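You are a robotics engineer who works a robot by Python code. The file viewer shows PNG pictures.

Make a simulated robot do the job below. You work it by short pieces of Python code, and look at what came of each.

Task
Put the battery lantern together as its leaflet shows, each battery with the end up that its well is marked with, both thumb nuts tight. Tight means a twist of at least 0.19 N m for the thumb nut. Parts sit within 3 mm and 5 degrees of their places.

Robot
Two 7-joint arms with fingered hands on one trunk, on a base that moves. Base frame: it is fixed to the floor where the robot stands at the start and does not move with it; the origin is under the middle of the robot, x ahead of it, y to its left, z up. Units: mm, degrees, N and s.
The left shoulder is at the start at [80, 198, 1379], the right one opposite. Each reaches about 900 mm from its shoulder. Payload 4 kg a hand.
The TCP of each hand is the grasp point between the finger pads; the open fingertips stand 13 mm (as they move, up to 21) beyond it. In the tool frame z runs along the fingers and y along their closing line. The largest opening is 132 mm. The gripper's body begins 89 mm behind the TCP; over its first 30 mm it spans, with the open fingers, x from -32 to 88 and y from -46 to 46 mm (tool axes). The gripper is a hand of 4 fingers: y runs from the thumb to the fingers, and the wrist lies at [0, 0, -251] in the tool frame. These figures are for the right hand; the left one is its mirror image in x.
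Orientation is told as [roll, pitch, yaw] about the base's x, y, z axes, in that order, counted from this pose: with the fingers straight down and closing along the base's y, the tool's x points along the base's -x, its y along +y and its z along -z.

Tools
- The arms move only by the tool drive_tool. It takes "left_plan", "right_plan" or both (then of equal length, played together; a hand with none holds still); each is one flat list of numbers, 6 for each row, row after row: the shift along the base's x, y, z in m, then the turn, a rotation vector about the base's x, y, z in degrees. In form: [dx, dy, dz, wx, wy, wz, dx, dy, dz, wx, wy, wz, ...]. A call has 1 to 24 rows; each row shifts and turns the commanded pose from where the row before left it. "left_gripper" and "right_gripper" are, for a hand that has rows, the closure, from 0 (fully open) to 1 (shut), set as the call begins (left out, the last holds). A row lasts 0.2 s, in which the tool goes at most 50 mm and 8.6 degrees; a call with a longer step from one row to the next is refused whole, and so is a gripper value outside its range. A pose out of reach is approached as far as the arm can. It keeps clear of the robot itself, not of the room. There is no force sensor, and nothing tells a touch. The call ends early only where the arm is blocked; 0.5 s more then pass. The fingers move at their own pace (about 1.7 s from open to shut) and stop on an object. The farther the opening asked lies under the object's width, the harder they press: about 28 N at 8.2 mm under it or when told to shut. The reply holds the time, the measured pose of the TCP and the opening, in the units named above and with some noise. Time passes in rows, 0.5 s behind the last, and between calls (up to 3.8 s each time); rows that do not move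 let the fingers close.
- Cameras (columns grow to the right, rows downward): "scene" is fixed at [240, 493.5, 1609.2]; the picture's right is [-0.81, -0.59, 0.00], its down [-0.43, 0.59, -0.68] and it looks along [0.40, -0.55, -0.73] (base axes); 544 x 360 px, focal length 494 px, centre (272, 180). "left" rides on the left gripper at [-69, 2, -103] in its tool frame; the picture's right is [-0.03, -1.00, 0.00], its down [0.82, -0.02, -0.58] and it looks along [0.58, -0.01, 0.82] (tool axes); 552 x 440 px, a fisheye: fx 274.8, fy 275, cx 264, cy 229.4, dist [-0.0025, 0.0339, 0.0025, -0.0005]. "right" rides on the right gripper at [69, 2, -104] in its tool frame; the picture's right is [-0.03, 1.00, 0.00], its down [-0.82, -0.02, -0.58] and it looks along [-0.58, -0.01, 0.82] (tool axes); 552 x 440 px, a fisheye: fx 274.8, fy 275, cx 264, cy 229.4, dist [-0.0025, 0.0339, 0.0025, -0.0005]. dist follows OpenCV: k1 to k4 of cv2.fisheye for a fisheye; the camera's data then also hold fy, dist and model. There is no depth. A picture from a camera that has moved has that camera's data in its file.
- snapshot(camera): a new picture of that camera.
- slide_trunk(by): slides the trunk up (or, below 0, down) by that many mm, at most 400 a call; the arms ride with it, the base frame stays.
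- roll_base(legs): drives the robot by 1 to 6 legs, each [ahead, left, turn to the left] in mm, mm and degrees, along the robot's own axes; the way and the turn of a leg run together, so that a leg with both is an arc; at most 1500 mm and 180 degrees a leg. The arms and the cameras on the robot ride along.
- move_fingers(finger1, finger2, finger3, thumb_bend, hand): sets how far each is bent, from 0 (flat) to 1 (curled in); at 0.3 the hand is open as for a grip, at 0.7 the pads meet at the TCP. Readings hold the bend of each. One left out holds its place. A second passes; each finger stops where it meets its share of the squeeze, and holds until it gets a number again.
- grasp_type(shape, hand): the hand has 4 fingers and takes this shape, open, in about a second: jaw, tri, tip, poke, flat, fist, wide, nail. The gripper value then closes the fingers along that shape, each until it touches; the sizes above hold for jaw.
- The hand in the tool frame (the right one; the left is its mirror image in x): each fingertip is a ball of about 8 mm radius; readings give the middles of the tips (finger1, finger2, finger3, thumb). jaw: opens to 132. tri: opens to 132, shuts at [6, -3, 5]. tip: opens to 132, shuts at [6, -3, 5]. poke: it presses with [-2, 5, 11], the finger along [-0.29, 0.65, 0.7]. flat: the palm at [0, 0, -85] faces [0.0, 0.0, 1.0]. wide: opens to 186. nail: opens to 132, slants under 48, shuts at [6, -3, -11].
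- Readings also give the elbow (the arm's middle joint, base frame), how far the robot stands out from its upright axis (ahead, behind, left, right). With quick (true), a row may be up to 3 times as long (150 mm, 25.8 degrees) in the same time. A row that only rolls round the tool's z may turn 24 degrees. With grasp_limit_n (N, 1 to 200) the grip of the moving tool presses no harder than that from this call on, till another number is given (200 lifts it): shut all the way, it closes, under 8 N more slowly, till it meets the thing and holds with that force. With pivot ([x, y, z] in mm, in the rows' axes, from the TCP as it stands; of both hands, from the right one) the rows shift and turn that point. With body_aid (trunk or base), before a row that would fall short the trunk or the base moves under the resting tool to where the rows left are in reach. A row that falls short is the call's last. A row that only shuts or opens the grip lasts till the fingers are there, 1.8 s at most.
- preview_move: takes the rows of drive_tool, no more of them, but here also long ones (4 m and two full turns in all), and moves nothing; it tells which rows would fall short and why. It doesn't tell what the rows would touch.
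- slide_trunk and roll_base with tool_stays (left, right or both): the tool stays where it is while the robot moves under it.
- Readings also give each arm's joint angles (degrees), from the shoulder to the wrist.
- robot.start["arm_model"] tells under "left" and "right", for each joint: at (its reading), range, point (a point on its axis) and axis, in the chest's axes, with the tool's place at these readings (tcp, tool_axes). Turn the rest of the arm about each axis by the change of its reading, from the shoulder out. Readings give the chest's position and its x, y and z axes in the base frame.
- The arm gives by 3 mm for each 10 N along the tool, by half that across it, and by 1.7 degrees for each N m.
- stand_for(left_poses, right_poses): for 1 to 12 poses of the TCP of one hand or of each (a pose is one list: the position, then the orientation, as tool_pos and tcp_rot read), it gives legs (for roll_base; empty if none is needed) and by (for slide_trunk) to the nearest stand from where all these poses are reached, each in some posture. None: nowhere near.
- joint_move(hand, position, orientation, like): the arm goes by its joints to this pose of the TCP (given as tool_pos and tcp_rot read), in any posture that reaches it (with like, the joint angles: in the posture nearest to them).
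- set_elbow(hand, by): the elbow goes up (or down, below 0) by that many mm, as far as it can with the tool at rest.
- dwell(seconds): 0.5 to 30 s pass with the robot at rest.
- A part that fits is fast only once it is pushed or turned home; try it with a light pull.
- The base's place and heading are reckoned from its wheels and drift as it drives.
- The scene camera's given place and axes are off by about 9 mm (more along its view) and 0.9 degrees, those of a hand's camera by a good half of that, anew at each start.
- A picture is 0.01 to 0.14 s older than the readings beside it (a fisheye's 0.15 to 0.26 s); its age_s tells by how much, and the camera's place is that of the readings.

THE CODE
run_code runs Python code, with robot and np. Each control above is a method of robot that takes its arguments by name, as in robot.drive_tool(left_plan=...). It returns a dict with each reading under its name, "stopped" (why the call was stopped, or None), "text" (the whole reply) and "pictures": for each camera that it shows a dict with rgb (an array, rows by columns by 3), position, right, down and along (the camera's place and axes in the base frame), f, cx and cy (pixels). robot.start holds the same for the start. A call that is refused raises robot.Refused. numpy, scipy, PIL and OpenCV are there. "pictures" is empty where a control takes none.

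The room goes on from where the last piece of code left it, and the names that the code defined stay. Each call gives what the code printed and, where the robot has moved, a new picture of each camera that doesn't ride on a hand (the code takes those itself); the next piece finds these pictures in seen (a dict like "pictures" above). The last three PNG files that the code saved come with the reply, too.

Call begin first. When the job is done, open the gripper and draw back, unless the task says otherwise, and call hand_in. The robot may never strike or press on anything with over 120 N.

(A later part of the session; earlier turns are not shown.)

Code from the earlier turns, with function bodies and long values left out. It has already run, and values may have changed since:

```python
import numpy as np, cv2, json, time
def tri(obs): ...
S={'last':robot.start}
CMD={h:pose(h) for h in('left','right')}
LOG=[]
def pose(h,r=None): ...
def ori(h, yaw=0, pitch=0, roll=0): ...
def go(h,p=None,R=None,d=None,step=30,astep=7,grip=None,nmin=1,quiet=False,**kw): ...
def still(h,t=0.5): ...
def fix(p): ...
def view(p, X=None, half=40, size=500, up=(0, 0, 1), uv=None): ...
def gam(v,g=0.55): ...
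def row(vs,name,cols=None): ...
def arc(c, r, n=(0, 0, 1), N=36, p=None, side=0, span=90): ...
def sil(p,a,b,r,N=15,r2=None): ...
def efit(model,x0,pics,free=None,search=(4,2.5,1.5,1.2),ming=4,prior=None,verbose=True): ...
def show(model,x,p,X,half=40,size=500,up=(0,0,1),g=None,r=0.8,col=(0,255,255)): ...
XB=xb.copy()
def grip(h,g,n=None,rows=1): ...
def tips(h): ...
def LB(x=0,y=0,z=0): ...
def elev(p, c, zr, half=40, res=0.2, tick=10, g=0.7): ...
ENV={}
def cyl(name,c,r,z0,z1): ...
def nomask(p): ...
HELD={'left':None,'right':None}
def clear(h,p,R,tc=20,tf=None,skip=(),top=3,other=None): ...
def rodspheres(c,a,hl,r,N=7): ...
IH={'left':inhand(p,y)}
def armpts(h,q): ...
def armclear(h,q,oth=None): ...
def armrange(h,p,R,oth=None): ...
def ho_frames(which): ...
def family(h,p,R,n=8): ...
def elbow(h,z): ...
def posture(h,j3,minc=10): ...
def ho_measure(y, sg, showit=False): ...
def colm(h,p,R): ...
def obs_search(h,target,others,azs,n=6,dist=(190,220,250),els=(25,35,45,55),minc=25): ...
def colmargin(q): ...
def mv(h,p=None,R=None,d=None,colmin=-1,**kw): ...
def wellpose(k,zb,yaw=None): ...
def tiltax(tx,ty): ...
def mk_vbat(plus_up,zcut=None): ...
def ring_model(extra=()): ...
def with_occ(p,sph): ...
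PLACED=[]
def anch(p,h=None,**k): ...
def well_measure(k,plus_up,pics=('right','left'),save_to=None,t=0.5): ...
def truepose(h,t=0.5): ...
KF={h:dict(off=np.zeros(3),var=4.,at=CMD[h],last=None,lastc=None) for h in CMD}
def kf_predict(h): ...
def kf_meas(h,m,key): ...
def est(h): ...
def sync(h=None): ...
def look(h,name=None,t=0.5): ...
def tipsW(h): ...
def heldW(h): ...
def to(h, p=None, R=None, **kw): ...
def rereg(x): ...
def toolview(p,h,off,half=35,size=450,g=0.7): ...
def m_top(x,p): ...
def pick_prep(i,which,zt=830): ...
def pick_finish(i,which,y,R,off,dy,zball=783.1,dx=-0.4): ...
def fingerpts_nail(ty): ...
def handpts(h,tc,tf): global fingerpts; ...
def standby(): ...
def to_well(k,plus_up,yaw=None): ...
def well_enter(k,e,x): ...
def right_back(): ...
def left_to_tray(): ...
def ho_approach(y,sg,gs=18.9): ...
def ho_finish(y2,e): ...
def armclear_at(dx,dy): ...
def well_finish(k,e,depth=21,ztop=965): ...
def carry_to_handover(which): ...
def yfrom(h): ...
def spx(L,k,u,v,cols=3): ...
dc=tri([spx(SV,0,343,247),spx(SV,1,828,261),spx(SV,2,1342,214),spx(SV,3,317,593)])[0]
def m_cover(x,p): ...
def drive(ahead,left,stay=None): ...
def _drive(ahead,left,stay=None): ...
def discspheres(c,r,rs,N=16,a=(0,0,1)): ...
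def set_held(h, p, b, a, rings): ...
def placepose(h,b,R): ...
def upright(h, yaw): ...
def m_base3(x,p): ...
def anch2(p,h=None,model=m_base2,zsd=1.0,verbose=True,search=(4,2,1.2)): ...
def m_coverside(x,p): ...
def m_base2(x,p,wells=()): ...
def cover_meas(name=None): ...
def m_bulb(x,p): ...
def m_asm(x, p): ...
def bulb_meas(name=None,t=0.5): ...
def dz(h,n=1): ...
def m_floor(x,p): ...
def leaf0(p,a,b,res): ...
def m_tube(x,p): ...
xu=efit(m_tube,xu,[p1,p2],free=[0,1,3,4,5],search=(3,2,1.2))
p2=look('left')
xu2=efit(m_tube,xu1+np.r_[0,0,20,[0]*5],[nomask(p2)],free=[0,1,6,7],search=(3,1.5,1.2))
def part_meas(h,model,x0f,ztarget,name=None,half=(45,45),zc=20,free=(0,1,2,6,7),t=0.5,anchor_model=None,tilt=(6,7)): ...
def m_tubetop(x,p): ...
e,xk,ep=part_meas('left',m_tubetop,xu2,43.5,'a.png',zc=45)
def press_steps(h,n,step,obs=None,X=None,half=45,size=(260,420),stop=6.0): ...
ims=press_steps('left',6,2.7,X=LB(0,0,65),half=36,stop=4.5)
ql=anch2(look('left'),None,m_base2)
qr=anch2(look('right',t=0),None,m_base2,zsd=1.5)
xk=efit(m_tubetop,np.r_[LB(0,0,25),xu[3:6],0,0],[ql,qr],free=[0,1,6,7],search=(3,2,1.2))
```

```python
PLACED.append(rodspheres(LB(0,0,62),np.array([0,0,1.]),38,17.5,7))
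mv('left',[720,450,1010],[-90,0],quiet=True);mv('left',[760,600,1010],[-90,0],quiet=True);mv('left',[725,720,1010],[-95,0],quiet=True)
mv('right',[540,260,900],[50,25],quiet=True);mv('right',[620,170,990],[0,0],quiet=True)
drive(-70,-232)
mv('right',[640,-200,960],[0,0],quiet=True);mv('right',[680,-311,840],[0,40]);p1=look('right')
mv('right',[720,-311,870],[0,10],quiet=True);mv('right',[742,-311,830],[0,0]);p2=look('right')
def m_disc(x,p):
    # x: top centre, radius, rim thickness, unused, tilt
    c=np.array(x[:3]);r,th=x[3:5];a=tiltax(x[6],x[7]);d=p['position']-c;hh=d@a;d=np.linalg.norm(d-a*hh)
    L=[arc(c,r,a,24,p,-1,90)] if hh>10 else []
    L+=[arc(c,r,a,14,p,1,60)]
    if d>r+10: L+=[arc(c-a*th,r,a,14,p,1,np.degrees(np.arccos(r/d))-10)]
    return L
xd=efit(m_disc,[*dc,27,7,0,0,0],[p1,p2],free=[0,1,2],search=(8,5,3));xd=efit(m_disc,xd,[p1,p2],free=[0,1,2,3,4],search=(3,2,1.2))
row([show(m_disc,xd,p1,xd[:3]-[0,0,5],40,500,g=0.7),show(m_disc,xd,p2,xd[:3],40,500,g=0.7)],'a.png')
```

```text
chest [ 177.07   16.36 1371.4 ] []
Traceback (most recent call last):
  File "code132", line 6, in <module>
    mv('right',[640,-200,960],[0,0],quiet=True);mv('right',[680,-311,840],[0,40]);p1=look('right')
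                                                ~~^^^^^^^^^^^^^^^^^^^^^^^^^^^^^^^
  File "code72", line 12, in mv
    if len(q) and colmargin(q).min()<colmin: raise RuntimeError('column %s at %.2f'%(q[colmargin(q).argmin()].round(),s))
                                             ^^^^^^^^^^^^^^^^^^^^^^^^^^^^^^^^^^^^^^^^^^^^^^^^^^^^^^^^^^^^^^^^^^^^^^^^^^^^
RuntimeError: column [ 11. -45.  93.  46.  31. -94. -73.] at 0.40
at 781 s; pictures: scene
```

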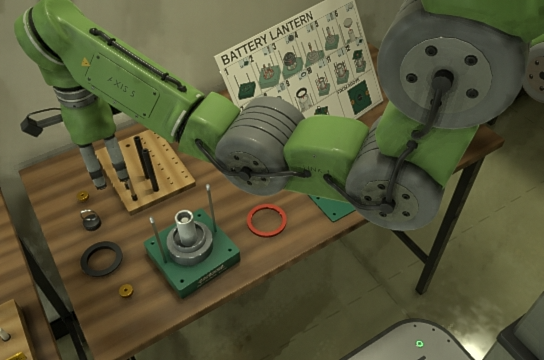

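```python
mv('right',[700,-311,900],[0,0],quiet=True);mv('right',[712,-311,830],[0,15]);p1=look('right')
mv('right',[760,-330,840],[25,0]);p2=look('right')
def m_disc(x,p):
    # x: top centre, radius, rim thickness, unused, tilt
    c=np.array(x[:3]);r,th=x[3:5];a=tiltax(x[6],x[7]);d=p['position']-c;hh=d@a;d=np.linalg.norm(d-a*hh)
    L=[arc(c,r,a,24,p,-1,90)] if hh>10 else []
    L+=[arc(c,r,a,14,p,1,60)]
    if d>r+10: L+=[arc(c-a*th,r,a,14,p,1,np.degrees(np.arccos(r/d))-10)]
    return L
xd=efit(m_disc,[*dc,27,7,0,0,0],[p1,p2],free=[0,1,2],search=(8,5,3));xd=efit(m_disc,xd,[p1,p2],free=[0,1,2,3,4],search=(3,2,1.2))
row([show(m_disc,xd,p1,xd[:3]-[0,0,5],40,500,g=0.7),show(m_disc,xd,p2,xd[:3],40,500,g=0.7)],'a.png')
```

```text
right pos [ 714.18 -311.06  830.2 ] ypr [-0.11 14.7   0.2 ] err [ 2.18 -0.06  0.2 ] open 96.6 q [18, -7, 44, 55, 33, -94, -80] t 784.0
right pos [ 760.58 -330.96  840.8 ] ypr [24.99 -0.    0.  ] err [ 0.58 -0.96  0.8 ] open 96.6 q [16, 23, 31, 30, 32, -102, -99] t 786.0
fit [ 740.3  -309.47  789.24   27.      7.      0.      0.      0.  ] | sd [0.19 0.1  0.19] | med [0.98, 1.13] n [47, 32]
fit [ 739.72 -309.48  790.54   26.39    6.22    0.      0.      0.  ] | sd [0.24 0.11 0.29 0.12 0.59] | med [0.2, 0.34] n [29, 23]
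at 787 s; pictures: scene, a.png
```

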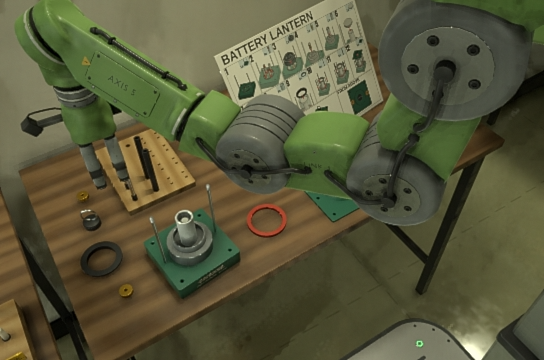

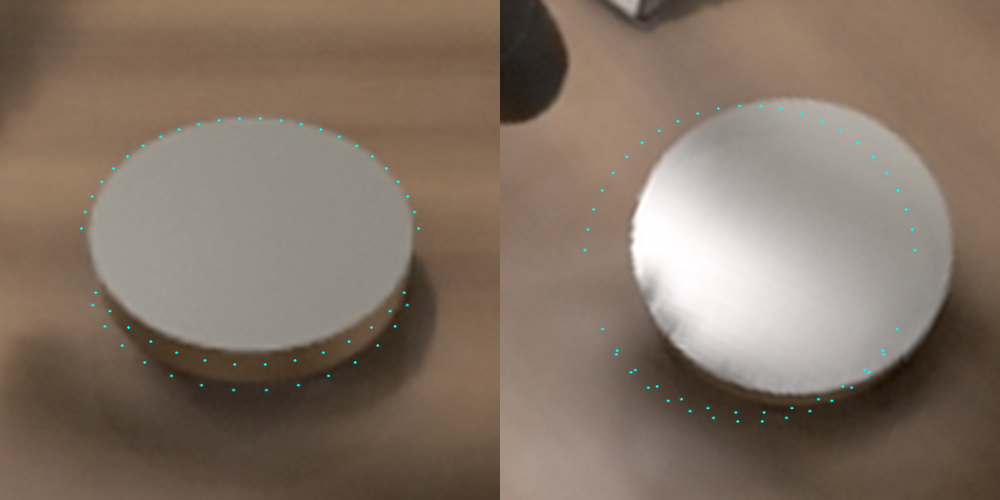

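```python
v1=view(p1,xd[:3]-[0,0,5],40,500);v2=view(p2,xd[:3],40,500)
c0,e_=tri([(v1,251,230),(v2,292,243)]);print(c0,e_)
xd=efit(m_disc,[*c0,27,7,0,0,0],[p1,p2],free=[0,1,2,3,4],search=(3,2,1.2))
row([show(m_disc,xd,p1,xd[:3]-[0,0,5],40,400,g=0.7),show(m_disc,xd,p2,xd[:3],40,400,g=0.7)],'a.png')
```

```text
[ 748.71 -309.79  780.54] [0.11998971656157632, 0.11998971656170046]
fit [ 748.78 -309.64  782.53   27.      8.02    0.      0.      0.  ] | sd [0.09 0.05 0.14 0.04 0.2 ] | med [0.1, 0.09] n [52, 48]
at 787 s; pictures: a.png
```

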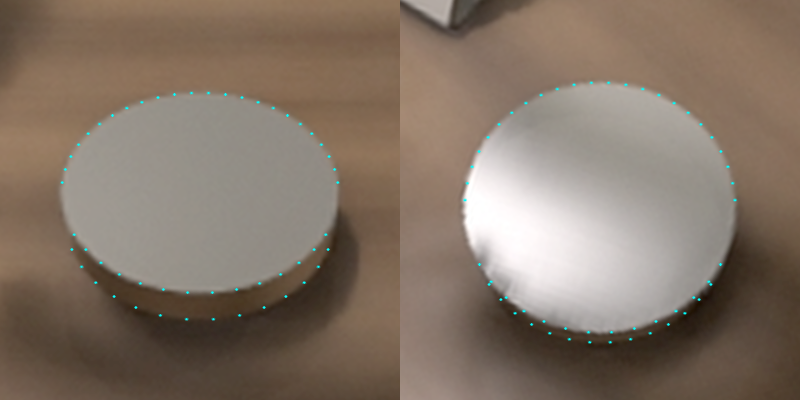

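```python
grip('right',0.48)
to('right',[xd[0],xd[1],803],[0,0],skip=['disc'],step=15,quiet=True)
p=look('right');xd1=efit(m_disc,xd,[p],free=[0,1,2],search=(3,2,1.2),prior={2:(782,0.7)})
to('right',[xd1[0],xd1[1],xd1[2]+1.0],[0,0],skip=['disc'],step=8,minc=3)
p=look('right');xd1=efit(m_disc,xd1,[p],free=[0,1,2],search=(3,2,1.2),prior={2:(xd1[2],0.7)});t,Rt=p['tcp'];ih=Rt.T@(xd1[:3]-t);print('in tool',ih)
d=xd1[:3]+[0,0,1]-t
if np.linalg.norm(d)>0.7: go('right',d=d,quiet=True)
grip('right',1,8);still('right');print(tips('right').tolist())
go('right',d=[0,0,20],step=5,quiet=True)
p2=look('right');xd2=efit(m_disc,xd1+np.r_[0,0,20,[0]*5],[nomask(p2)],free=[0,1,2,6,7],search=(3,1.5,1.2),prior={2:(xd1[2]+20,0.7)});t,Rt=p2['tcp'];print('in tool',Rt.T@(xd2[:3]-t))
row([show(m_disc,xd1,p,xd1[:3],50,450,g=0.7),show(m_disc,xd2,p2,xd2[:3],50,450,g=0.7)],'a.png')
```

```text
fit [ 749.31 -310.51  782.64   27.      8.02    0.      0.      0.  ] | sd [0.09 0.06 0.17] | med [0.13] n [51]
Traceback (most recent call last):
  File "code75", line 33, in to
    return mv(h,p-KF[h]['off'],Rc,**kw)
  File "code72", line 13, in mv
    return _mv2(h,p1,Rb,**kw)
  File "code59", line 15, in mv
    r=_mv(h,p1,Rb,**kw)
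  File "code37", line 8, in mv
    if c[0]<minc: raise RuntimeError('clearance %s'%(c,))
                  ^^^^^^^^^^^^^^^^^^^^^^^^^^^^^^^^^^^^^^^
RuntimeError: clearance (0.6, 'leaflet', 'farfing', np.float64(1.0))
at 790 s; pictures: scene
```

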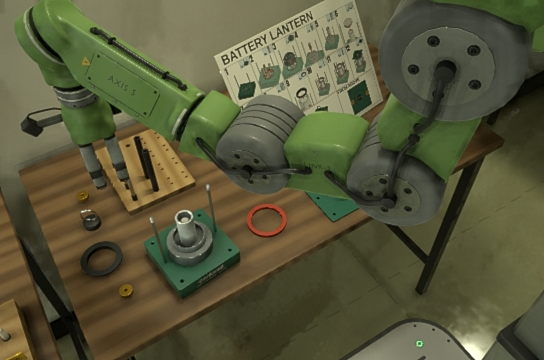

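```python
mv('right',d=[-10,-15,40],skip=['disc'],quiet=True);mv('right',[749,-318,840],[95,0],quiet=True)
to('right',[xd1[0],xd1[1],803],[95,0],skip=['disc'],step=15,quiet=True)
p=look('right');xd1=efit(m_disc,xd1,[p],free=[0,1,2],search=(3,2,1.2),prior={2:(782,0.7)})
to('right',[xd1[0],xd1[1],xd1[2]+1.0],[95,0],skip=['disc'],step=8,minc=3)
p=look('right');xd1=efit(m_disc,xd1,[p],free=[0,1,2],search=(3,2,1.2),prior={2:(xd1[2],0.7)});t,Rt=p['tcp'];ih=Rt.T@(xd1[:3]-t);print('in tool',ih)
d=xd1[:3]+[0,0,1]-t
if np.linalg.norm(d)>0.7: go('right',d=d,quiet=True)
grip('right',1,8);still('right');print(tips('right').tolist())
go('right',d=[0,0,20],step=5,quiet=True)
p2=look('right');xd2=efit(m_disc,xd1+np.r_[0,0,20,[0]*5],[nomask(p2)],free=[0,1,2,6,7],search=(3,1.5,1.2),prior={2:(xd1[2]+20,0.7)});t,Rt=p2['tcp'];print('in tool',Rt.T@(xd2[:3]-t))
row([show(m_disc,xd1,p,xd1[:3],50,450,g=0.7),show(m_disc,xd2,p2,xd2[:3],50,450,g=0.7)],'a.png')
```

```text
fit [ 748.56 -309.72  782.44   27.      8.02    0.      0.      0.  ] | sd [0.05 0.08 0.15] | med [0.1] n [50]
  clearance (9.9, 'table', 'camfing', np.float64(1.0))
right pos [ 748.79 -308.75  782.  ] ypr [95.39 -0.    0.2 ] err [ 0.53 -0.6  -1.22] open 68.7 q [14, 26, 18, 33, 27, -93, -171] t 796.2
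fit [ 748.66 -310.15  782.5    27.      8.02    0.      0.      0.  ] | sd [0.04 0.08 0.11] | med [0.09] n [51]
in tool [0.16 0.06 0.47]
[[17.9, 26.8, 4.8], [-17.4, 27.2, 4.8], [-18.3, -25.6, 5.5], [20.0, -26.2, 5.2]]
Traceback (most recent call last):
  File "code136", line 11, in <module>
    p2=look('right');xd2=efit(m_disc,xd1+np.r_[0,0,20,[0]*5],[nomask(p2)],free=[0,1,2,6,7],search=(3,1.5,1.2),prior={2:(xd1[2]+20,0.7)});t,Rt=p2['tcp'];print('in tool',Rt.T@(xd2[:3]-t))
                         ~~~~^^^^^^^^^^^^^^^^^^^^^^^^^^^^^^^^^^^^^^^^^^^^^^^^^^^^^^^^^^^^^^^^^^^^^^^^^^^^^^^^^^^^^^^^^^^^^^^^^^^^^^^^^^^
  File "code25", line 56, in efit
    r=least_squares(f,x[free],loss='cauchy',f_scale=max(0.25,s/5),max_nfev=15,diff_step=None);x[free]=r.x
  File "code25", line 51, in f
    e=[((proj(p,cat(model(z,p))[0])-o[0])*o[1]).sum(1)*(1 if raw else o[2]) for p,o in zip(pics,obs)]
         ~~~~~~~~~~~~~~~~~~~~~~~~~~^~~~~
ValueError: operands could not be broadcast together with shapes (28,2) (52,2)
at 801 s; pictures: scene
```

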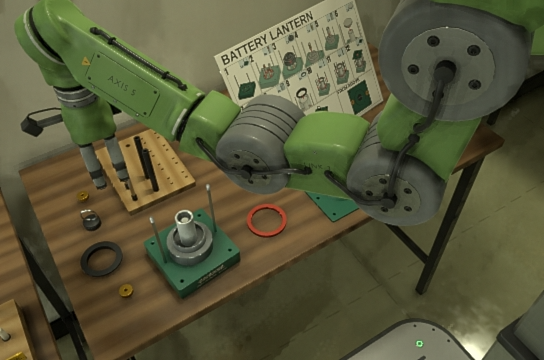

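```python
try: xd2=efit(m_disc,xd1+np.r_[0,0,20,[0]*5],[nomask(p2)],free=[0,1,2,6,7],search=(3,1.5,1.2),prior={2:(xd1[2]+20,0.7),6:(0,1),7:(0,1)})
except Exception as ex: print(ex);xd2=xd1+np.r_[0,0,20,[0]*5]
t,Rt=p2['tcp'];print('in tool',Rt.T@(xd2[:3]-t),tips('right').tolist())
row([show(m_disc,xd1,p,xd1[:3],50,450,g=0.7),show(m_disc,xd2,p2,xd2[:3],50,450,g=0.7)],'a.png')
```

```text
fit [ 748.58 -309.66  803.44   27.      8.02    0.      0.38   -0.01] | sd [0.1  0.14 0.28 0.43 0.4 ] | med [0.15] n [47]
in tool [-0.15  0.01 -0.27] [[17.9, 26.8, 4.8], [-17.4, 27.2, 4.8], [-18.3, -25.6, 5.5], [20.0, -26.2, 5.2]]
at 801 s; pictures: a.png
```

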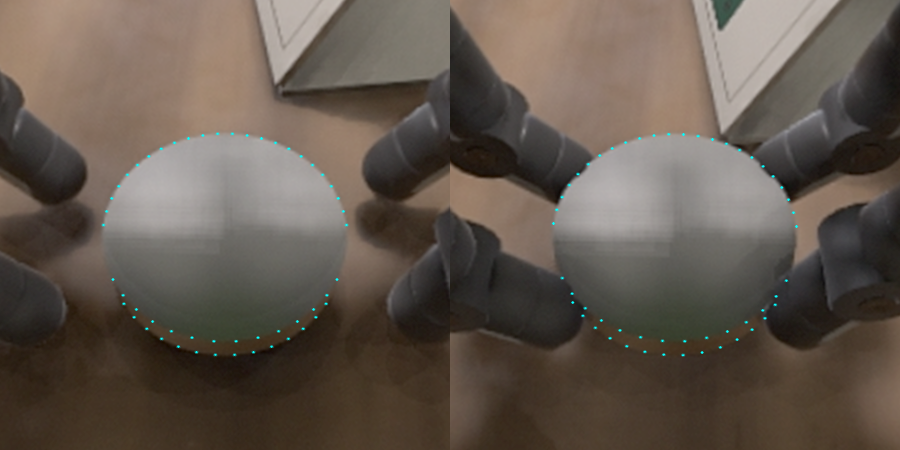

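```python
del ENV['disc']
t,Rt=p2['tcp'];set_held('right',p2,t+Rt@[-0.1,0,0.2],-Rt[:,2],[(-4,27,4),(-15,13,7)])
mv('right',[735,-320,880],[90,0],quiet=True);mv('right',[660,-280,950],[40,0],quiet=True);mv('right',[610,-120,1000],[0,0],quiet=True)
drive(70,232)
def left_observe():
    mv('left',[690,640,930],[-92,20],quiet=True);mv('left',[650,600,865],[-92,28],quiet=True)
def register(p,h=None,name=None):
    sph=PLACED+([heldW(h)] if h and HELD[h] is not None else []);pp=with_occ(p,np.vstack(sph));bestx=None
    for dx,dy in((0,0),(6,0),(-6,0),(0,6),(0,-6)):
        x=efit(m_base2,XB+np.r_[dx,dy,[0]*8],[pp],free=[0,1,3],search=(7,4,2,1.2),verbose=False,prior={3:(XB[3],0.5)})
        o=S['fit']['obs'][0];sc=(o[2]*(abs(S['fit']['e'][0])<0.6)).sum()
        if bestx is None or sc>bestx[0]: bestx=(sc,x)
    x=bestx[1];print('seen',x[:4],'score',round(bestx[0]))
    if name: row([show(m_base2,x,p,LB(),110,450,g=0.7)],name)
    x=x.copy();x[3]=XB[3]+0.5*(x[3]-XB[3]);rereg(x)
left_observe()
mv('right',[625,330,1000],[XB[3]+60,0],step=25)
register(look('right'),'right','b.png')
RC=upright('right',XB[3]+90)
to('right',placepose('right',LB(0,0,170),RC),RC,quiet=True)
ql=anch2(look('left'),'right',m_base2,zsd=2)
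row([elev(ql,LB(),(870,990),45,0.2,5)],'a.png')
```

```text
chest [ 245.07  250.64 1371.8 ] []
right pos [ 624.97  331.85 1001.7 ] ypr [66.79 -0.    0.  ] err [-0.03  1.85  1.7 ] open 36.8 q [-42, -17, 78, 53, 61, -149, -52] t 814.7
seen [583.26 394.64 796.5    7.29] score 59
left bias [ 1.17  2.   -0.44] n 69 med 0.24
at 817 s; pictures: scene, b.png, a.png
```

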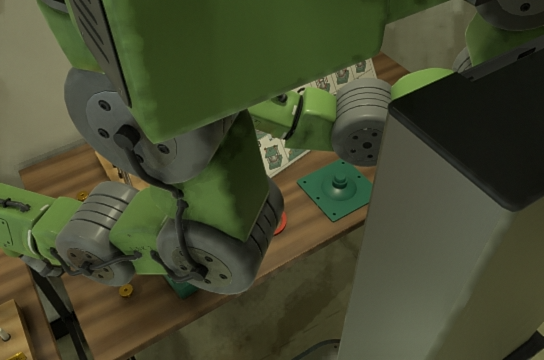

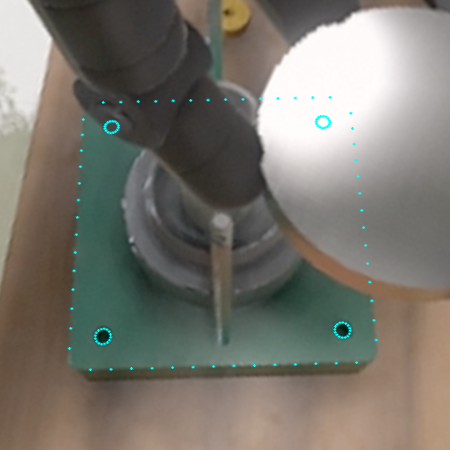

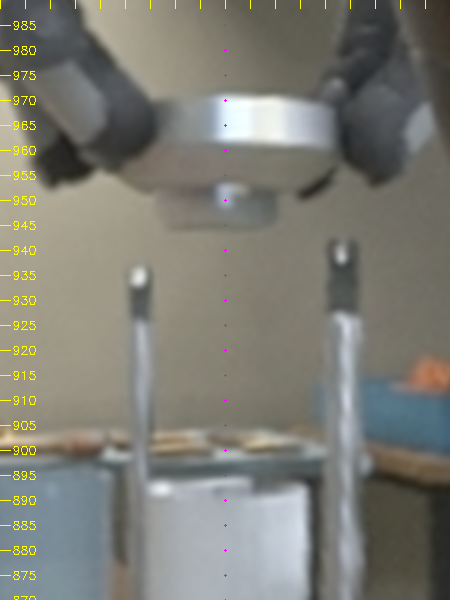

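```python
def m_disc2(x,p):
    c=np.array(x[:3]);a=tiltax(x[6],x[7])
    if p['cam']=='right': return [arc(c,27,a,24,p,-1,90),arc(c,27,a,14,p,1,50),arc(c-a*8,27,a,14,p,1,45)]
    return sil(p,c-a*15.5,c-a*21,12.0,6)+[arc(c-a*8,27,a,12,p,1,35),arc(c,27,a,12,p,1,35)]
e,xk,ep=part_meas('right',m_disc2,xd,95.5+22)
go('right',d=[-ep[0],-ep[1],15-ep[2]],step=10,quiet=True)
e,xk,ep=part_meas('right',m_disc2,xd,95.5+22)
go('right',d=[-e[0],-e[1],4-e[2]],step=5,quiet=True)
e,xk,ep=part_meas('right',m_disc2,xd,95.5+22,'a.png',half=(70,40),zc=-20)
def m_tubeside(x,p): return sil(p,LB(0,0,45)+[x[0],x[1],0],LB(0,0,92)+[x[0],x[1],0],x[2],14)
efit(m_tubeside,[0,0,15.9],[S['qb']],free=[0,2],search=(2,1.2))
```

```text
pred [ 0.9  -3.37 53.18] fit [ 1.14 -2.91 53.45] [ 0.02 -0.1 ] n [48, 28] bias [ 0.49  1.13 -0.74] [ 1.02  1.05 -0.65] read-cmd [ 1.1  -0.57 -0.07]
pred [ 0.03  0.4  14.9 ] fit [ 0.2   1.02 14.75] [-0.35 -0.35] n [47, 30] bias [ 0.15  1.52 -0.58] [ 1.08  1.37 -0.56] read-cmd [0.65 1.12 0.71]
pred [ 0.32 -0.04  3.58] fit [0.42 0.59 3.5 ] [-0.28 -0.76] n [49, 27] bias [ 0.18  0.86 -0.58] [ 1.09  1.18 -0.64] read-cmd [ 1.31 -0.37 -1.34]
fit [-0.4   0.   16.22] | sd [0.1 0.1] | med [0.16] n [26]
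at 821 s; pictures: scene, a.png
```

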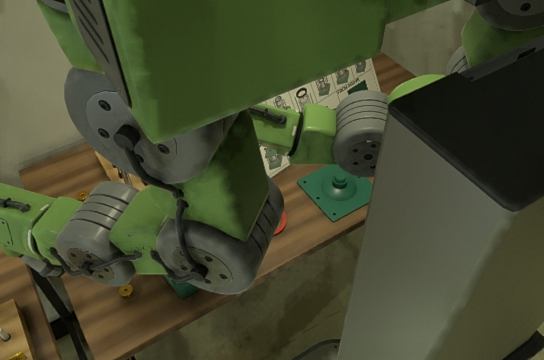

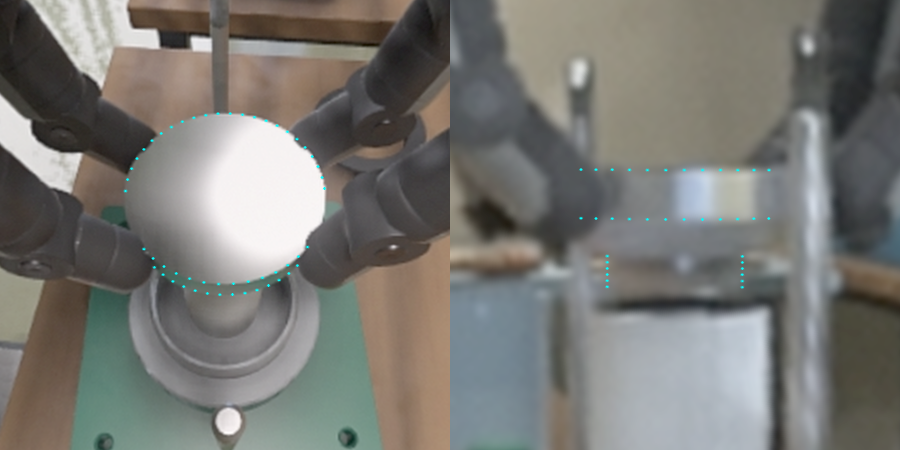

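```python
go('right',d=[-0.6,-0.35,0],quiet=True)
ims=press_steps('right',7,2.6,X=LB(0,0,105),half=36,size=(220,260),stop=3.0);row(ims,'a.png')
e,xk,ep=part_meas('right',m_disc2,xd,95.5+14)
```

```text
0 cmd z 914.5 give -0.2 tips z [5.5 5.5 4.  5. ]
1 cmd z 911.9 give -0.4 tips z [5.5 5.5 4.  5. ]
2 cmd z 909.3 give 0.3 tips z [5.5 5.5 4.  5. ]
3 cmd z 906.7 give -0.5 tips z [5.5 5.5 4.  5. ]
4 cmd z 904.1 give 1.6 tips z [5.2 5.5 4.8 5. ]
5 cmd z 901.5 give 3.5 tips z [5.2 5.5 4.8 5. ]
pred [-0.68  0.57  0.36] fit [-0.46  0.84  1.6 ] [0.03 0.04] n [49, 22] bias [ 0.46  0.93 -3.32] [ 1.2   1.43 -0.58] read-cmd [1.58 1.36 3.56]
at 830 s; pictures: scene, a.png
```

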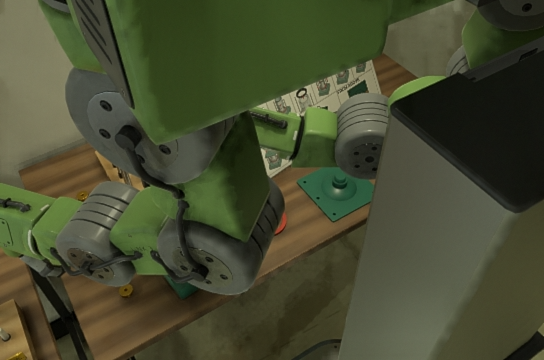

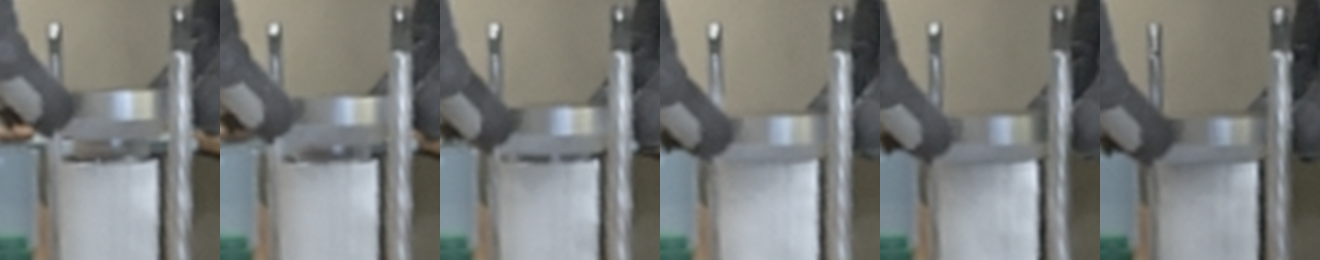

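```python
go('right',d=[0,0,3.5],quiet=True);grip('right',0.52);HELD['right']=None
mv('right',d=[0,0,35],step=10,minc=1,quiet=True)
qr=anch2(look('right'),None,m_base2);ql=anch2(look('left',t=0),None,m_base2,zsd=2)
xk=efit(m_disc2,np.r_[LB(0,0,109.5),xd[3:6],0,0],[qr,ql],free=[0,1,2,6,7],search=(3,2,1.2),prior={6:(0,2),7:(0,2)});print(xk[:3]-LB())
im1=elev(ql,LB(),(850,930),40,0.2,5)
cyl('L_disc',LB(),27.3,XB[2]+96,XB[2]+110.5);PLACED.append(np.vstack([discspheres(LB(0,0,104),28,6,20),discspheres(LB(0,0,104),17,7,12)]))
mv('right',[*CMD['right'][0][:2],985],minc=2,quiet=True);mv('right',[600,230,980],[60,0],quiet=True);grip('right',0)
mv('right',[578,205,870],[0,0],quiet=True);p1=look('right')
mv('right',[578,150,840],[80,30]);p2=look('right')
def m_ring(x,p):
    b=np.array(x[:3]);ro,ri,H=x[3:6];a=tiltax(x[6],x[7]);d=p['position']-b;d=np.linalg.norm(d-a*(d@a))
    return [arc(b+a*H,ro,a,22,p,-1,90),arc(b+a*H,ri,a,18,p,1,75),arc(b,ro,a,18,p,1,50),arc(b,ri,a,18,p,-1,60)]
row([im1,gam(view(p1,[580,213,763],55,400),0.7),gam(view(p2,[580,213,763],55,400),0.7)],'a.png')
```

```text
right bias [ 0.36  1.15 -0.26] n 103 med 0.32
left bias [ 0.58  0.5  -0.94] n 66 med 0.26
fit [585.74 394.32 907.96  27.     8.02   0.     0.33  -0.29] | sd [0.08 0.09 0.24 0.39 0.5 ] | med [0.15, 0.18] n [51, 28]
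[ -0.06   0.82 111.46]
Traceback (most recent call last):
  File "code141", line 10, in <module>
    mv('right',[578,150,840],[80,30]);p2=look('right')
    ~~^^^^^^^^^^^^^^^^^^^^^^^^^^^^^^^
  File "code72", line 12, in mv
    if len(q) and colmargin(q).min()<colmin: raise RuntimeError('column %s at %.2f'%(q[colmargin(q).argmin()].round(),s))
                                             ^^^^^^^^^^^^^^^^^^^^^^^^^^^^^^^^^^^^^^^^^^^^^^^^^^^^^^^^^^^^^^^^^^^^^^^^^^^^
RuntimeError: column [   7.  -66.   88.   54.   58.  -91. -157.] at 1.00
at 840 s; pictures: scene
```

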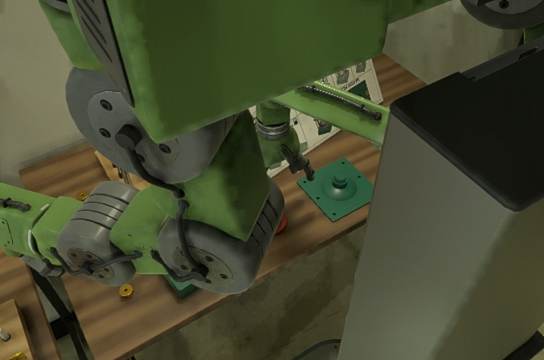

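```python
mv('right',[560,205,810],[0,30]);p2=look('right')
def m_ring(x,p):
    b=np.array(x[:3]);ro,ri,H=x[3:6];a=tiltax(x[6],x[7])
    return [arc(b+a*H,ro,a,22,p,-1,90),arc(b+a*H,ri,a,18,p,1,75),arc(b,ro,a,18,p,1,50),arc(b,ri,a,18,p,-1,60)]
xr=efit(m_ring,[580,213,760,40,32.5,7,0,0],[p1,p2],free=[0,1],search=(8,5,3));xr=efit(m_ring,xr,[p1,p2],free=[0,1,2,3,4,5],search=(3,2,1.2))
row([im1,show(m_ring,xr,p1,xr[:3],50,400,g=0.7),show(m_ring,xr,p2,xr[:3],50,400,g=0.7)],'a.png')
```

```text
right pos [560.15 204.3  810.2 ] ypr [-0.11 30.3   0.1 ] err [ 0.15 -0.7   0.2 ] open 131.9 q [-54, -54, 51, 84, -5, -77, -5] t 841.2
fit [581.19 216.32 760.    40.    32.5    7.     0.     0.  ] | sd [0.09 0.07] | med [0.88, 1.12] n [56, 50]
fit [580.8  216.42 760.91  39.82  32.53   6.2    0.     0.  ] | sd [0.2  0.11 0.29 0.14 0.17 0.34] | med [0.41, 0.4] n [37, 32]
at 842 s; pictures: scene, a.png
```

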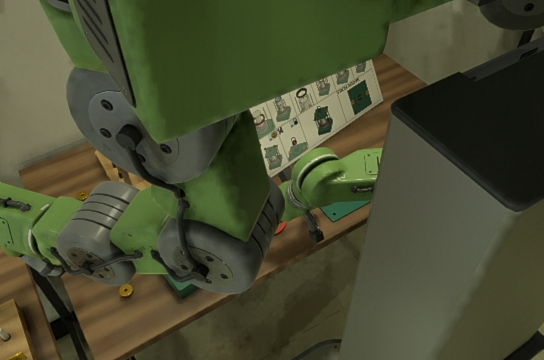

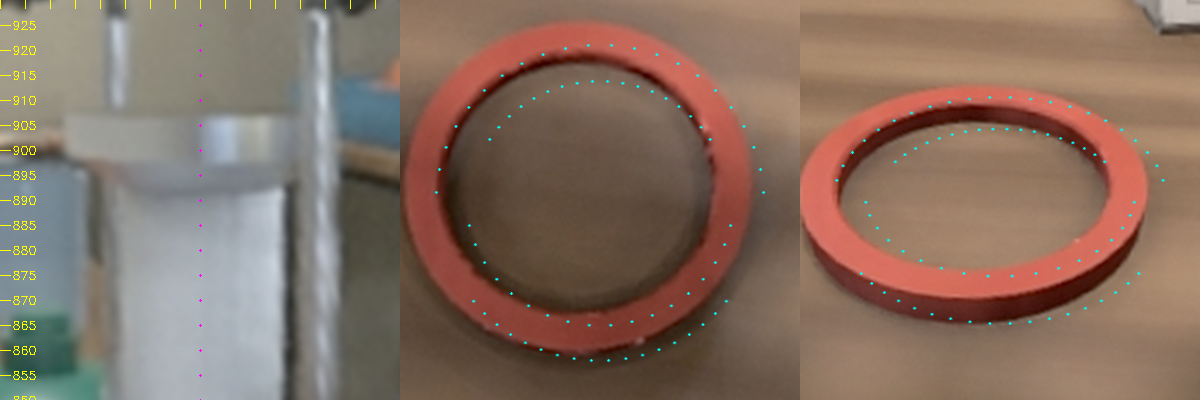

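```python
v1=view(p1,xr[:3],50,400);v2=view(p2,xr[:3],50,400)
c0,e_=tri([(v1,178,183),(v2,174,183)]);print(c0,e_)
xr=efit(m_ring,[c0[0],c0[1],760.5,42,33.5,6,0,0],[p1,p2],free=[0,1,2,3,4,5],search=(4,3,2,1.2))
row([show(m_ring,xr,p1,xr[:3],50,400,g=0.7),show(m_ring,xr,p2,xr[:3],50,400,g=0.7)],'a.png')
```

```text
[583.24 222.63 763.83] [0.4094475742200221, 0.40944757421994726]
fit [583.99 223.15 759.51  42.39  34.52   7.7    0.     0.  ] | sd [0.12 0.06 0.16 0.09 0.09 0.19] | med [0.62, 0.12] n [74, 74]
at 842 s; pictures: a.png
```

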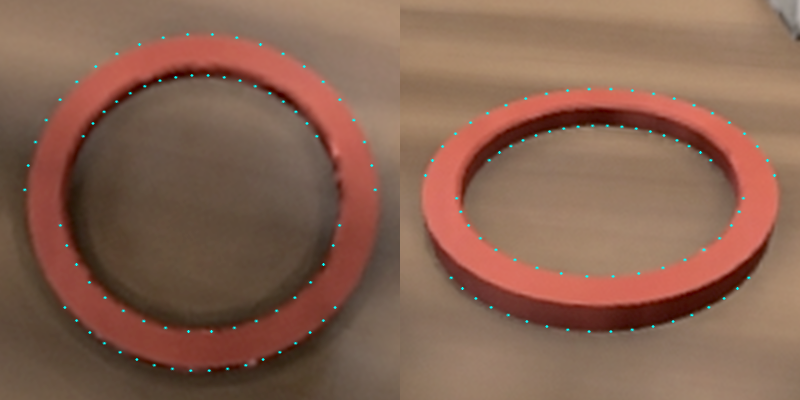

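```python
def pick_ring(h,x,yaw,key,g0,force=8,zt=13.0,model=None):
    model=model or m_ring
    grip(h,g0)
    to(h,[x[0],x[1],810],[yaw,0],skip=[key],step=20,quiet=True)
    p=look(h);x1=efit(model,x,[p],free=[0,1,2],search=(4,2,1.2),prior={2:(760,0.5)},verbose=False)
    to(h,[x1[0],x1[1],782],[yaw,0],skip=[key],step=10,quiet=True,minc=3)
    p=look(h);x1=efit(model,x1,[p],free=[0,1,2],search=(3,2,1.2),prior={2:(760,0.5)})
    to(h,[x1[0],x1[1],x1[2]+zt],[yaw,0],skip=[key,'table'],step=4,minc=0)
    p=look(h);x1=efit(model,x1,[p],free=[0,1,2],search=(3,2,1.2),prior={2:(x1[2],0.5)});t,Rt=p['tcp'];ih=Rt.T@(x1[:3]-t);print('in tool',ih)
    grip(h,1,force);still(h);print(tips(h).tolist())
    go(h,d=[0,0,12],step=4,quiet=True);out=[]
    for tt in(0.5,4):
        p2=look(h,t=tt);t,Rt=p2['tcp'];x0=x1.copy();x0[:3]=t+Rt@ih
        x2=efit(model,x0,[nomask(p2)],free=[0,1,2,6,7],search=(3,1.5,1.2),prior={2:(x0[2],0.7),6:(0,1.5),7:(0,1.5)},verbose=False);print('in tool',Rt.T@(x2[:3]-t),x2[6:8])
    row([show(model,x1,p,x1[:3],65,450,g=0.7),show(model,x2,p2,x2[:3],65,450,g=0.7)],'a.png')
    return p2,x2
cyl('rring',xr[:2],42.4,760,768)
mv('right',[580,215,840],[0,0],quiet=True)
p2,xr2=pick_ring('right',xr,0,'rring',0.27)
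```

```text
fit [585.39 222.   758.94  42.39  34.52   7.7    0.     0.  ] | sd [0.09 0.09 0.15] | med [0.33] n [69]
right pos [585.1  222.24 774.3 ] ypr [-0.01 -0.1   0.  ] err [ 1.07 -0.47  3.69] open 95.4 q [-33, -32, 56, 59, 30, -99, -26] t 848.6
fit [584.5  221.66 757.5   42.39  34.52   7.7    0.     0.  ] | sd [0.08 0.1  0.14] | med [0.34] n [63]
in tool [ 0.79 -0.41 15.38]
[[17.0, 46.5, 4.7], [-18.4, 43.7, 5.3], [-17.6, -45.8, 3.6], [19.5, -47.0, 5.3]]
in tool [ 2.07 -0.76 13.61] [ 0.13 -4.39]
in tool [ 2.12 -0.67 14.38] [-1.41 -3.85]
at 856 s; pictures: scene, a.png
```

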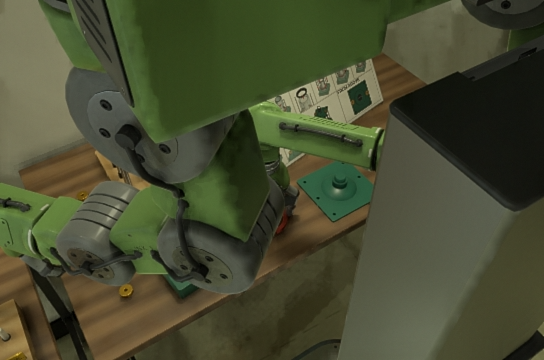

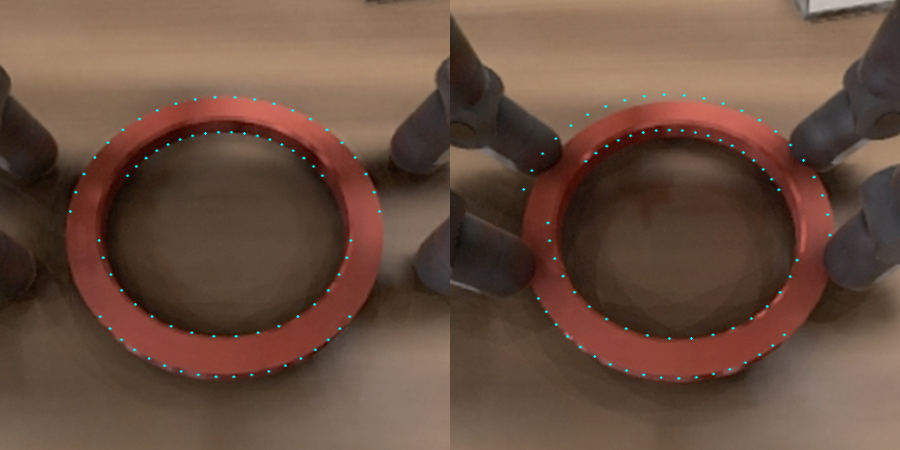

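```python
def m_ring2(x,p):
    b=np.array(x[:3]);ro,ri,H=x[3:6];a=tiltax(x[6],x[7])
    return [arc(b+a*H,ro,a,30,p,-1,115),arc(b+a*H,ri,a,18,p,1,70),arc(b,ro,a,18,p,1,45),arc(b+a*0.7,ri-0.4,a,18,p,-1,55)]
pre=[fix(q) for q in LOG[-5:-2]]
xr=efit(m_ring2,[584.5,222,760,42.3,33.6,7.7,0,0],pre,free=[0,1,2,3,4,5],search=(3,2,1.2))
p2=look('right');t,Rt=p2['tcp'];print(t,tips('right').tolist())
x2=efit(m_ring2,np.r_[t+Rt@[0.8,0,15],xr[3:]],[nomask(p2)],free=[0,1,2,6,7],search=(5,3,2,1.2));print('in tool',Rt.T@(x2[:3]-t))
row([show(m_ring2,xr,pre[-1],xr[:3],60,550,g=0.7),show(m_ring2,x2,p2,x2[:3],60,550,g=0.7)],'a.png')
```

```text
fit [581.02 222.04 767.06  40.19  32.08   6.71   0.     0.  ] | sd [0.24 0.04 0.49 0.16 0.13 0.17] | med [0.18, 0.15, 0.48] n [81, 81, 42]
[585.11 222.02 784.24] [[18.2, 43.2, 4.9], [-18.0, 40.4, 4.8], [-17.7, -41.9, 5.3], [19.2, -46.3, 4.9]]
fit [580.56 221.5  773.94  40.19  32.08   6.71   0.87   2.09] | sd [0.14 0.11 0.24 0.44 0.45] | med [0.29] n [56]
in tool [ 4.51 -0.53 10.32]
at 856 s; pictures: scene, a.png
```

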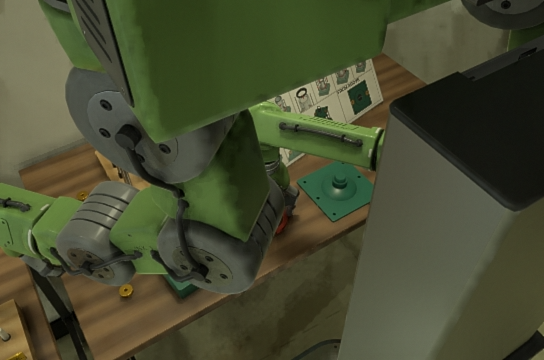

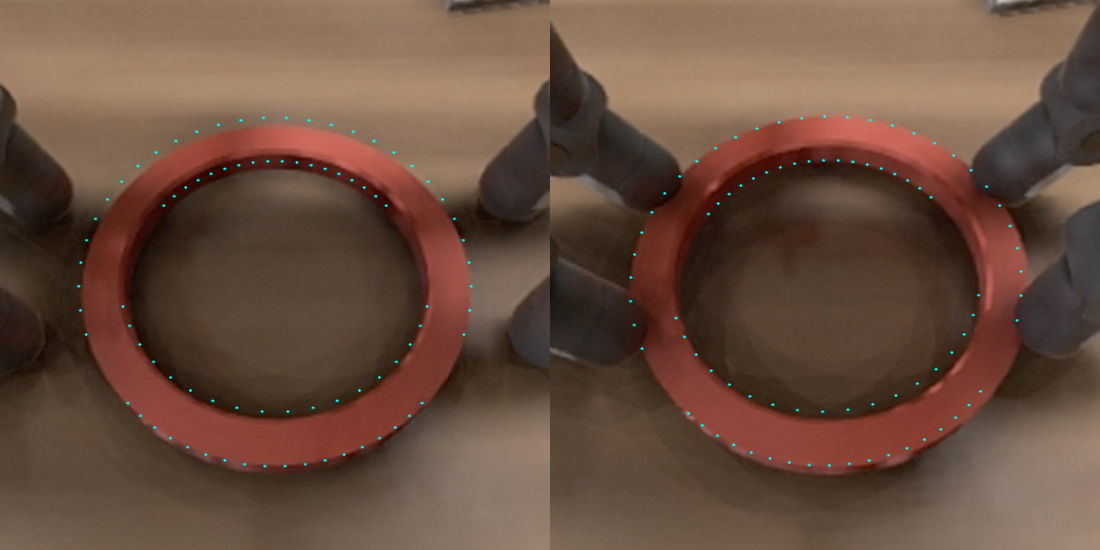

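```python
go('right',d=[0,0,-7.5],step=4,quiet=True);grip('right',0.27)
go('right',d=[0,0,30],step=10,quiet=True)
KF['right']['var']=3.
p=look('right')
xr=np.array([584.5,222,760,42.3,33.7,7.5,0,0])
xr=efit(m_ring2,xr,[p],free=[0,1],search=(5,3,2));xr=efit(m_ring2,xr,[p],free=[0,1,3,4,5],search=(2,1.2))
row([show(m_ring2,xr,p,xr[:3],60,450,g=0.7)],'a.png')
```

```text
fit [581.77 220.52 760.    42.3   33.7    7.5    0.     0.  ] | sd [0.05 0.05] | med [0.27] n [84]
fit [581.92 220.55 760.    42.61  33.91   6.86   0.     0.  ] | sd [0.07 0.05 0.09 0.04 0.25] | med [0.13] n [83]
at 860 s; pictures: scene, a.png
```

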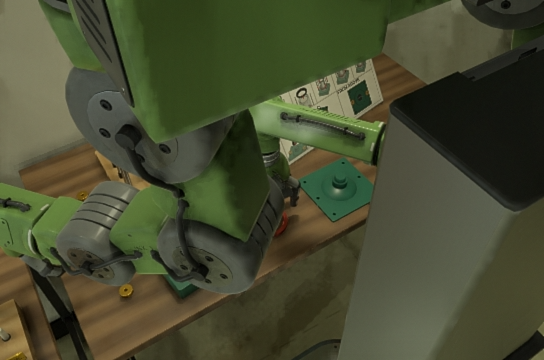

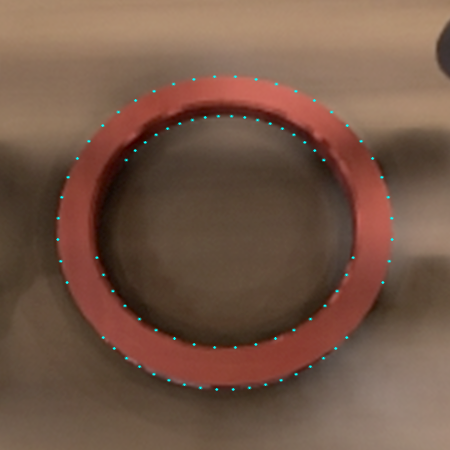

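```python
def ring_inhand(h,x,ih,t=0.5,model=m_ring2):
    p2=look(h,t=t);t_,Rt=p2['tcp'];x0=x.copy();x0[:3]=t_+Rt@ih
    x2=efit(model,x0,[nomask(p2)],free=[0,1,2,6,7],search=(4,2.5,1.5,1.2),prior={6:(0,2),7:(0,2)},verbose=False)
    o=S['fit']['obs'][0];ih=Rt.T@(x2[:3]-t_);print('t',S['last']['time_s'],'in tool',ih,x2[6:8],'n',o[3].sum(),np.median(abs(S['fit']['e'][0][o[3]])).round(2),'tips',np.abs(tips(h)[:,1]).mean().round(1))
    return p2,x2,ih
grip('right',0.32)
to('right',[xr[0],xr[1],783],[0,0],skip=['rring'],step=10,quiet=True,minc=3)
p=look('right');xr=efit(m_ring2,xr,[p],free=[0,1],search=(3,2,1.2))
to('right',[xr[0],xr[1],774.2],[0,0],skip=['rring','table'],step=4,minc=0)
p,x1,ih=ring_inhand('right',xr,np.array([0,0,14.3]))
grip('right',1,2);still('right',1.0);print(tips('right').tolist())
p,x1,ih=ring_inhand('right',xr,ih)
go('right',d=[0,0,8],step=4,quiet=True)
for tt in(0.5,4,4): p2,x2,ih=ring_inhand('right',xr,ih,tt)
row([show(m_ring2,x1,p,x1[:3],60,500,g=0.7),show(m_ring2,x2,p2,x2[:3],60,500,g=0.7)],'a.png')
```

```text
fit [581.54 220.86 760.    42.61  33.91   6.86   0.     0.  ] | sd [0.04 0.05] | med [0.19] n [81]
right pos [580.47 221.7  773.  ] ypr [0.09 0.2  0.  ] err [0.2  0.13 0.41] open 88.0 q [-33, -34, 57, 59, 30, -99, -25] t 863.9
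t 864.4 in tool [-0.67 -0.27 14.25] [-0.03  0.24] n 83 0.12 tips 53.2
[[17.8, 45.1, 5.4], [-18.5, 43.4, 4.9], [-18.4, -45.0, 6.0], [19.3, -46.2, 5.3]]
t 867.2 in tool [-0.29 -0.54 14.51] [-0.31 -0.1 ] n 80 0.14 tips 44.9
t 868.4 in tool [-0.11 -0.72 14.37] [ 0.12 -0.06] n 78 0.22 tips 44.9
t 872.4 in tool [-0.16 -0.7  14.45] [-0.04 -0.02] n 79 0.18 tips 44.9
t 876.4 in tool [-0.14 -0.71 14.43] [-0.03  0.16] n 77 0.22 tips 44.9
at 876 s; pictures: scene, a.png
```

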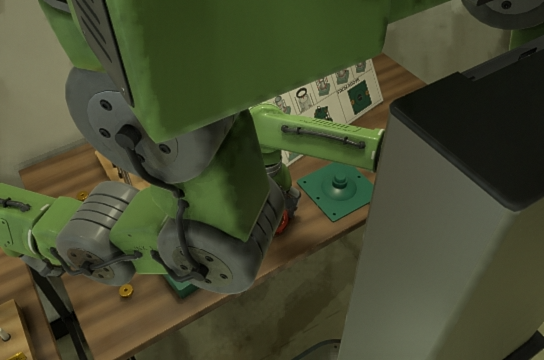

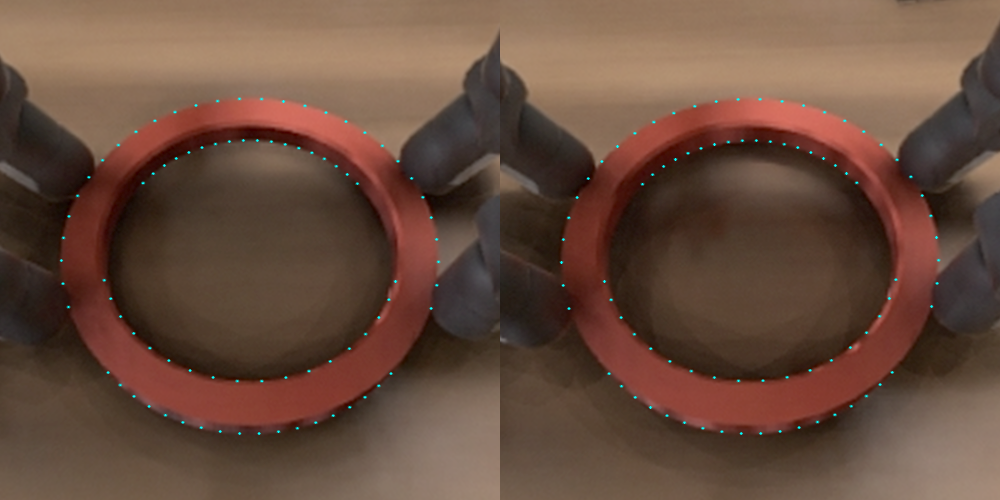

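```python
del ENV['rring']
set_held('right',p2,x2[:3],[0,0,1],[(3.5,42.6,4.4)]);HELD['right']=discspheres(IH['right'][0]+3.5*IH['right'][1],42.6,4.4,40,IH['right'][1])
RC=upright('right',XB[3]+60)
for yaw in(55,60,65): 
    R=ori('right',XB[3]+yaw);print(yaw,min(clear('right',LB(0,0,z),R,48,skip=['held','L_cover'],top=1)[0] for z in(39,50,70,100)))
mv('right',[600,230,975],RC,step=20,astep=6,quiet=True)
to('right',placepose('right',LB(0,0,160),RC),RC,step=20,quiet=True)
def m_ringside(x,p):
    if p['cam']==S['holder']: return m_ring2(x,p)
    b=np.array(x[:3]);ro,ri,H=x[3:6];a=tiltax(x[6],x[7]);return [arc(b,ro,a,20,p,1,70),arc(b+a*H,ro,a,20,p,1,70)]
S['holder']='right'
to('right',placepose('right',LB(0,0,125),RC),RC,step=20,quiet=True)
e,xk,ep=part_meas('right',m_ringside,xr,38.5)
go('right',d=[-e[0],-e[1],0],quiet=True);mv('right',d=[0,0,6-e[2]],step=15,minc=1,skip=['L_collar'])
e,xk,ep=part_meas('right',m_ringside,xr,38.5,'a.png',half=(75,65),zc=10)
```

```text
55 (4.9, 'L_disc', 'camfing')
60 (4.9, 'L_disc', 'camfing')
65 (4.9, 'L_disc', 'camfing')
pred [-0.66 -0.89 85.26] fit [-0.61 -0.94 84.78] [-0.58  0.12] n [79, 19] bias [ 0.62  0.04 -0.01] [ 0.89  0.61 -0.62] read-cmd [ 0.35 -0.37  0.55]
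  clearance (4.8, 'L_disc', 'held', np.float64(0.29))
right pos [587.58 393.69 855.7 ] ypr [66.79 -0.1  -0.5 ] err [ 2.36 -1.68  1.13] open 74.5 q [-52, -9, 56, 46, 37, -114, -66] t 884.9
pred [ 1.63 -0.88  7.41] fit [ 1.71 -0.86  7.25] [-1.92 -0.3 ] n [58, 21] bias [ 0.47  0.63 -1.41] [ 0.89  0.62 -0.65] read-cmd [ 1.71 -1.39  0.73]
at 885 s; pictures: scene, a.png
```

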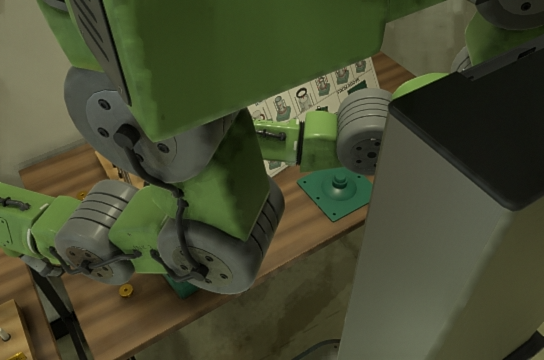

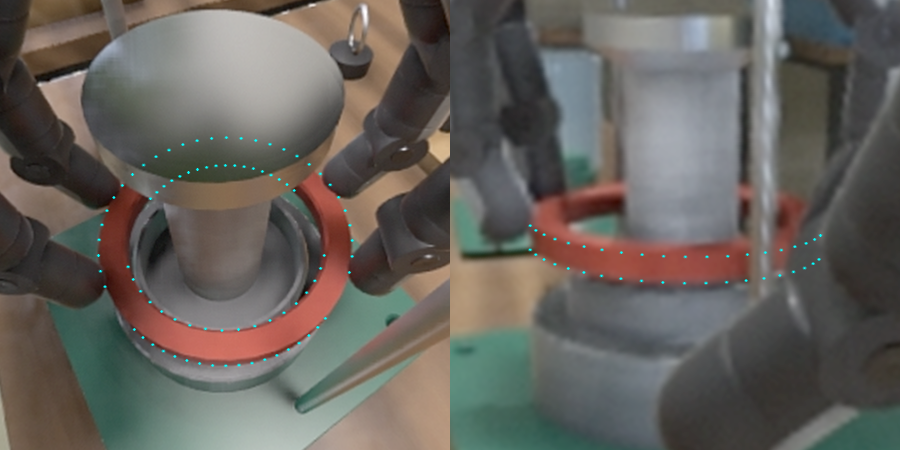

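```python
go('right',d=[-1.7,0.9,-4],quiet=True)
e,xk,ep=part_meas('right',m_ringside,xr,38.5)
go('right',d=[-e[0]*0.8,-e[1]*0.8,0],quiet=True);go('right',d=[0,0,-e[2]-6],step=2.5,quiet=True)
e,xk,ep=part_meas('right',m_ringside,xr,25.5,'a.png',half=(75,65),zc=10)
```

```text
pred [ 0.03 -0.14  2.86] fit [ 0.23 -0.48  3.67] [-1.95  1.08] n [54, 18] bias [ 0.17  0.49 -0.64] [ 0.84  0.39 -0.69] read-cmd [ 1.22 -1.12  0.83]
pred [-0.69  0.78  6.93] fit [-0.2   1.02  5.82] [-1.45 -3.84] n [59, 15] bias [ 0.81  0.11 -0.74] [ 0.71  0.3  -0.82] read-cmd [ 2.74 -1.08  1.9 ]
at 889 s; pictures: scene, a.png
```

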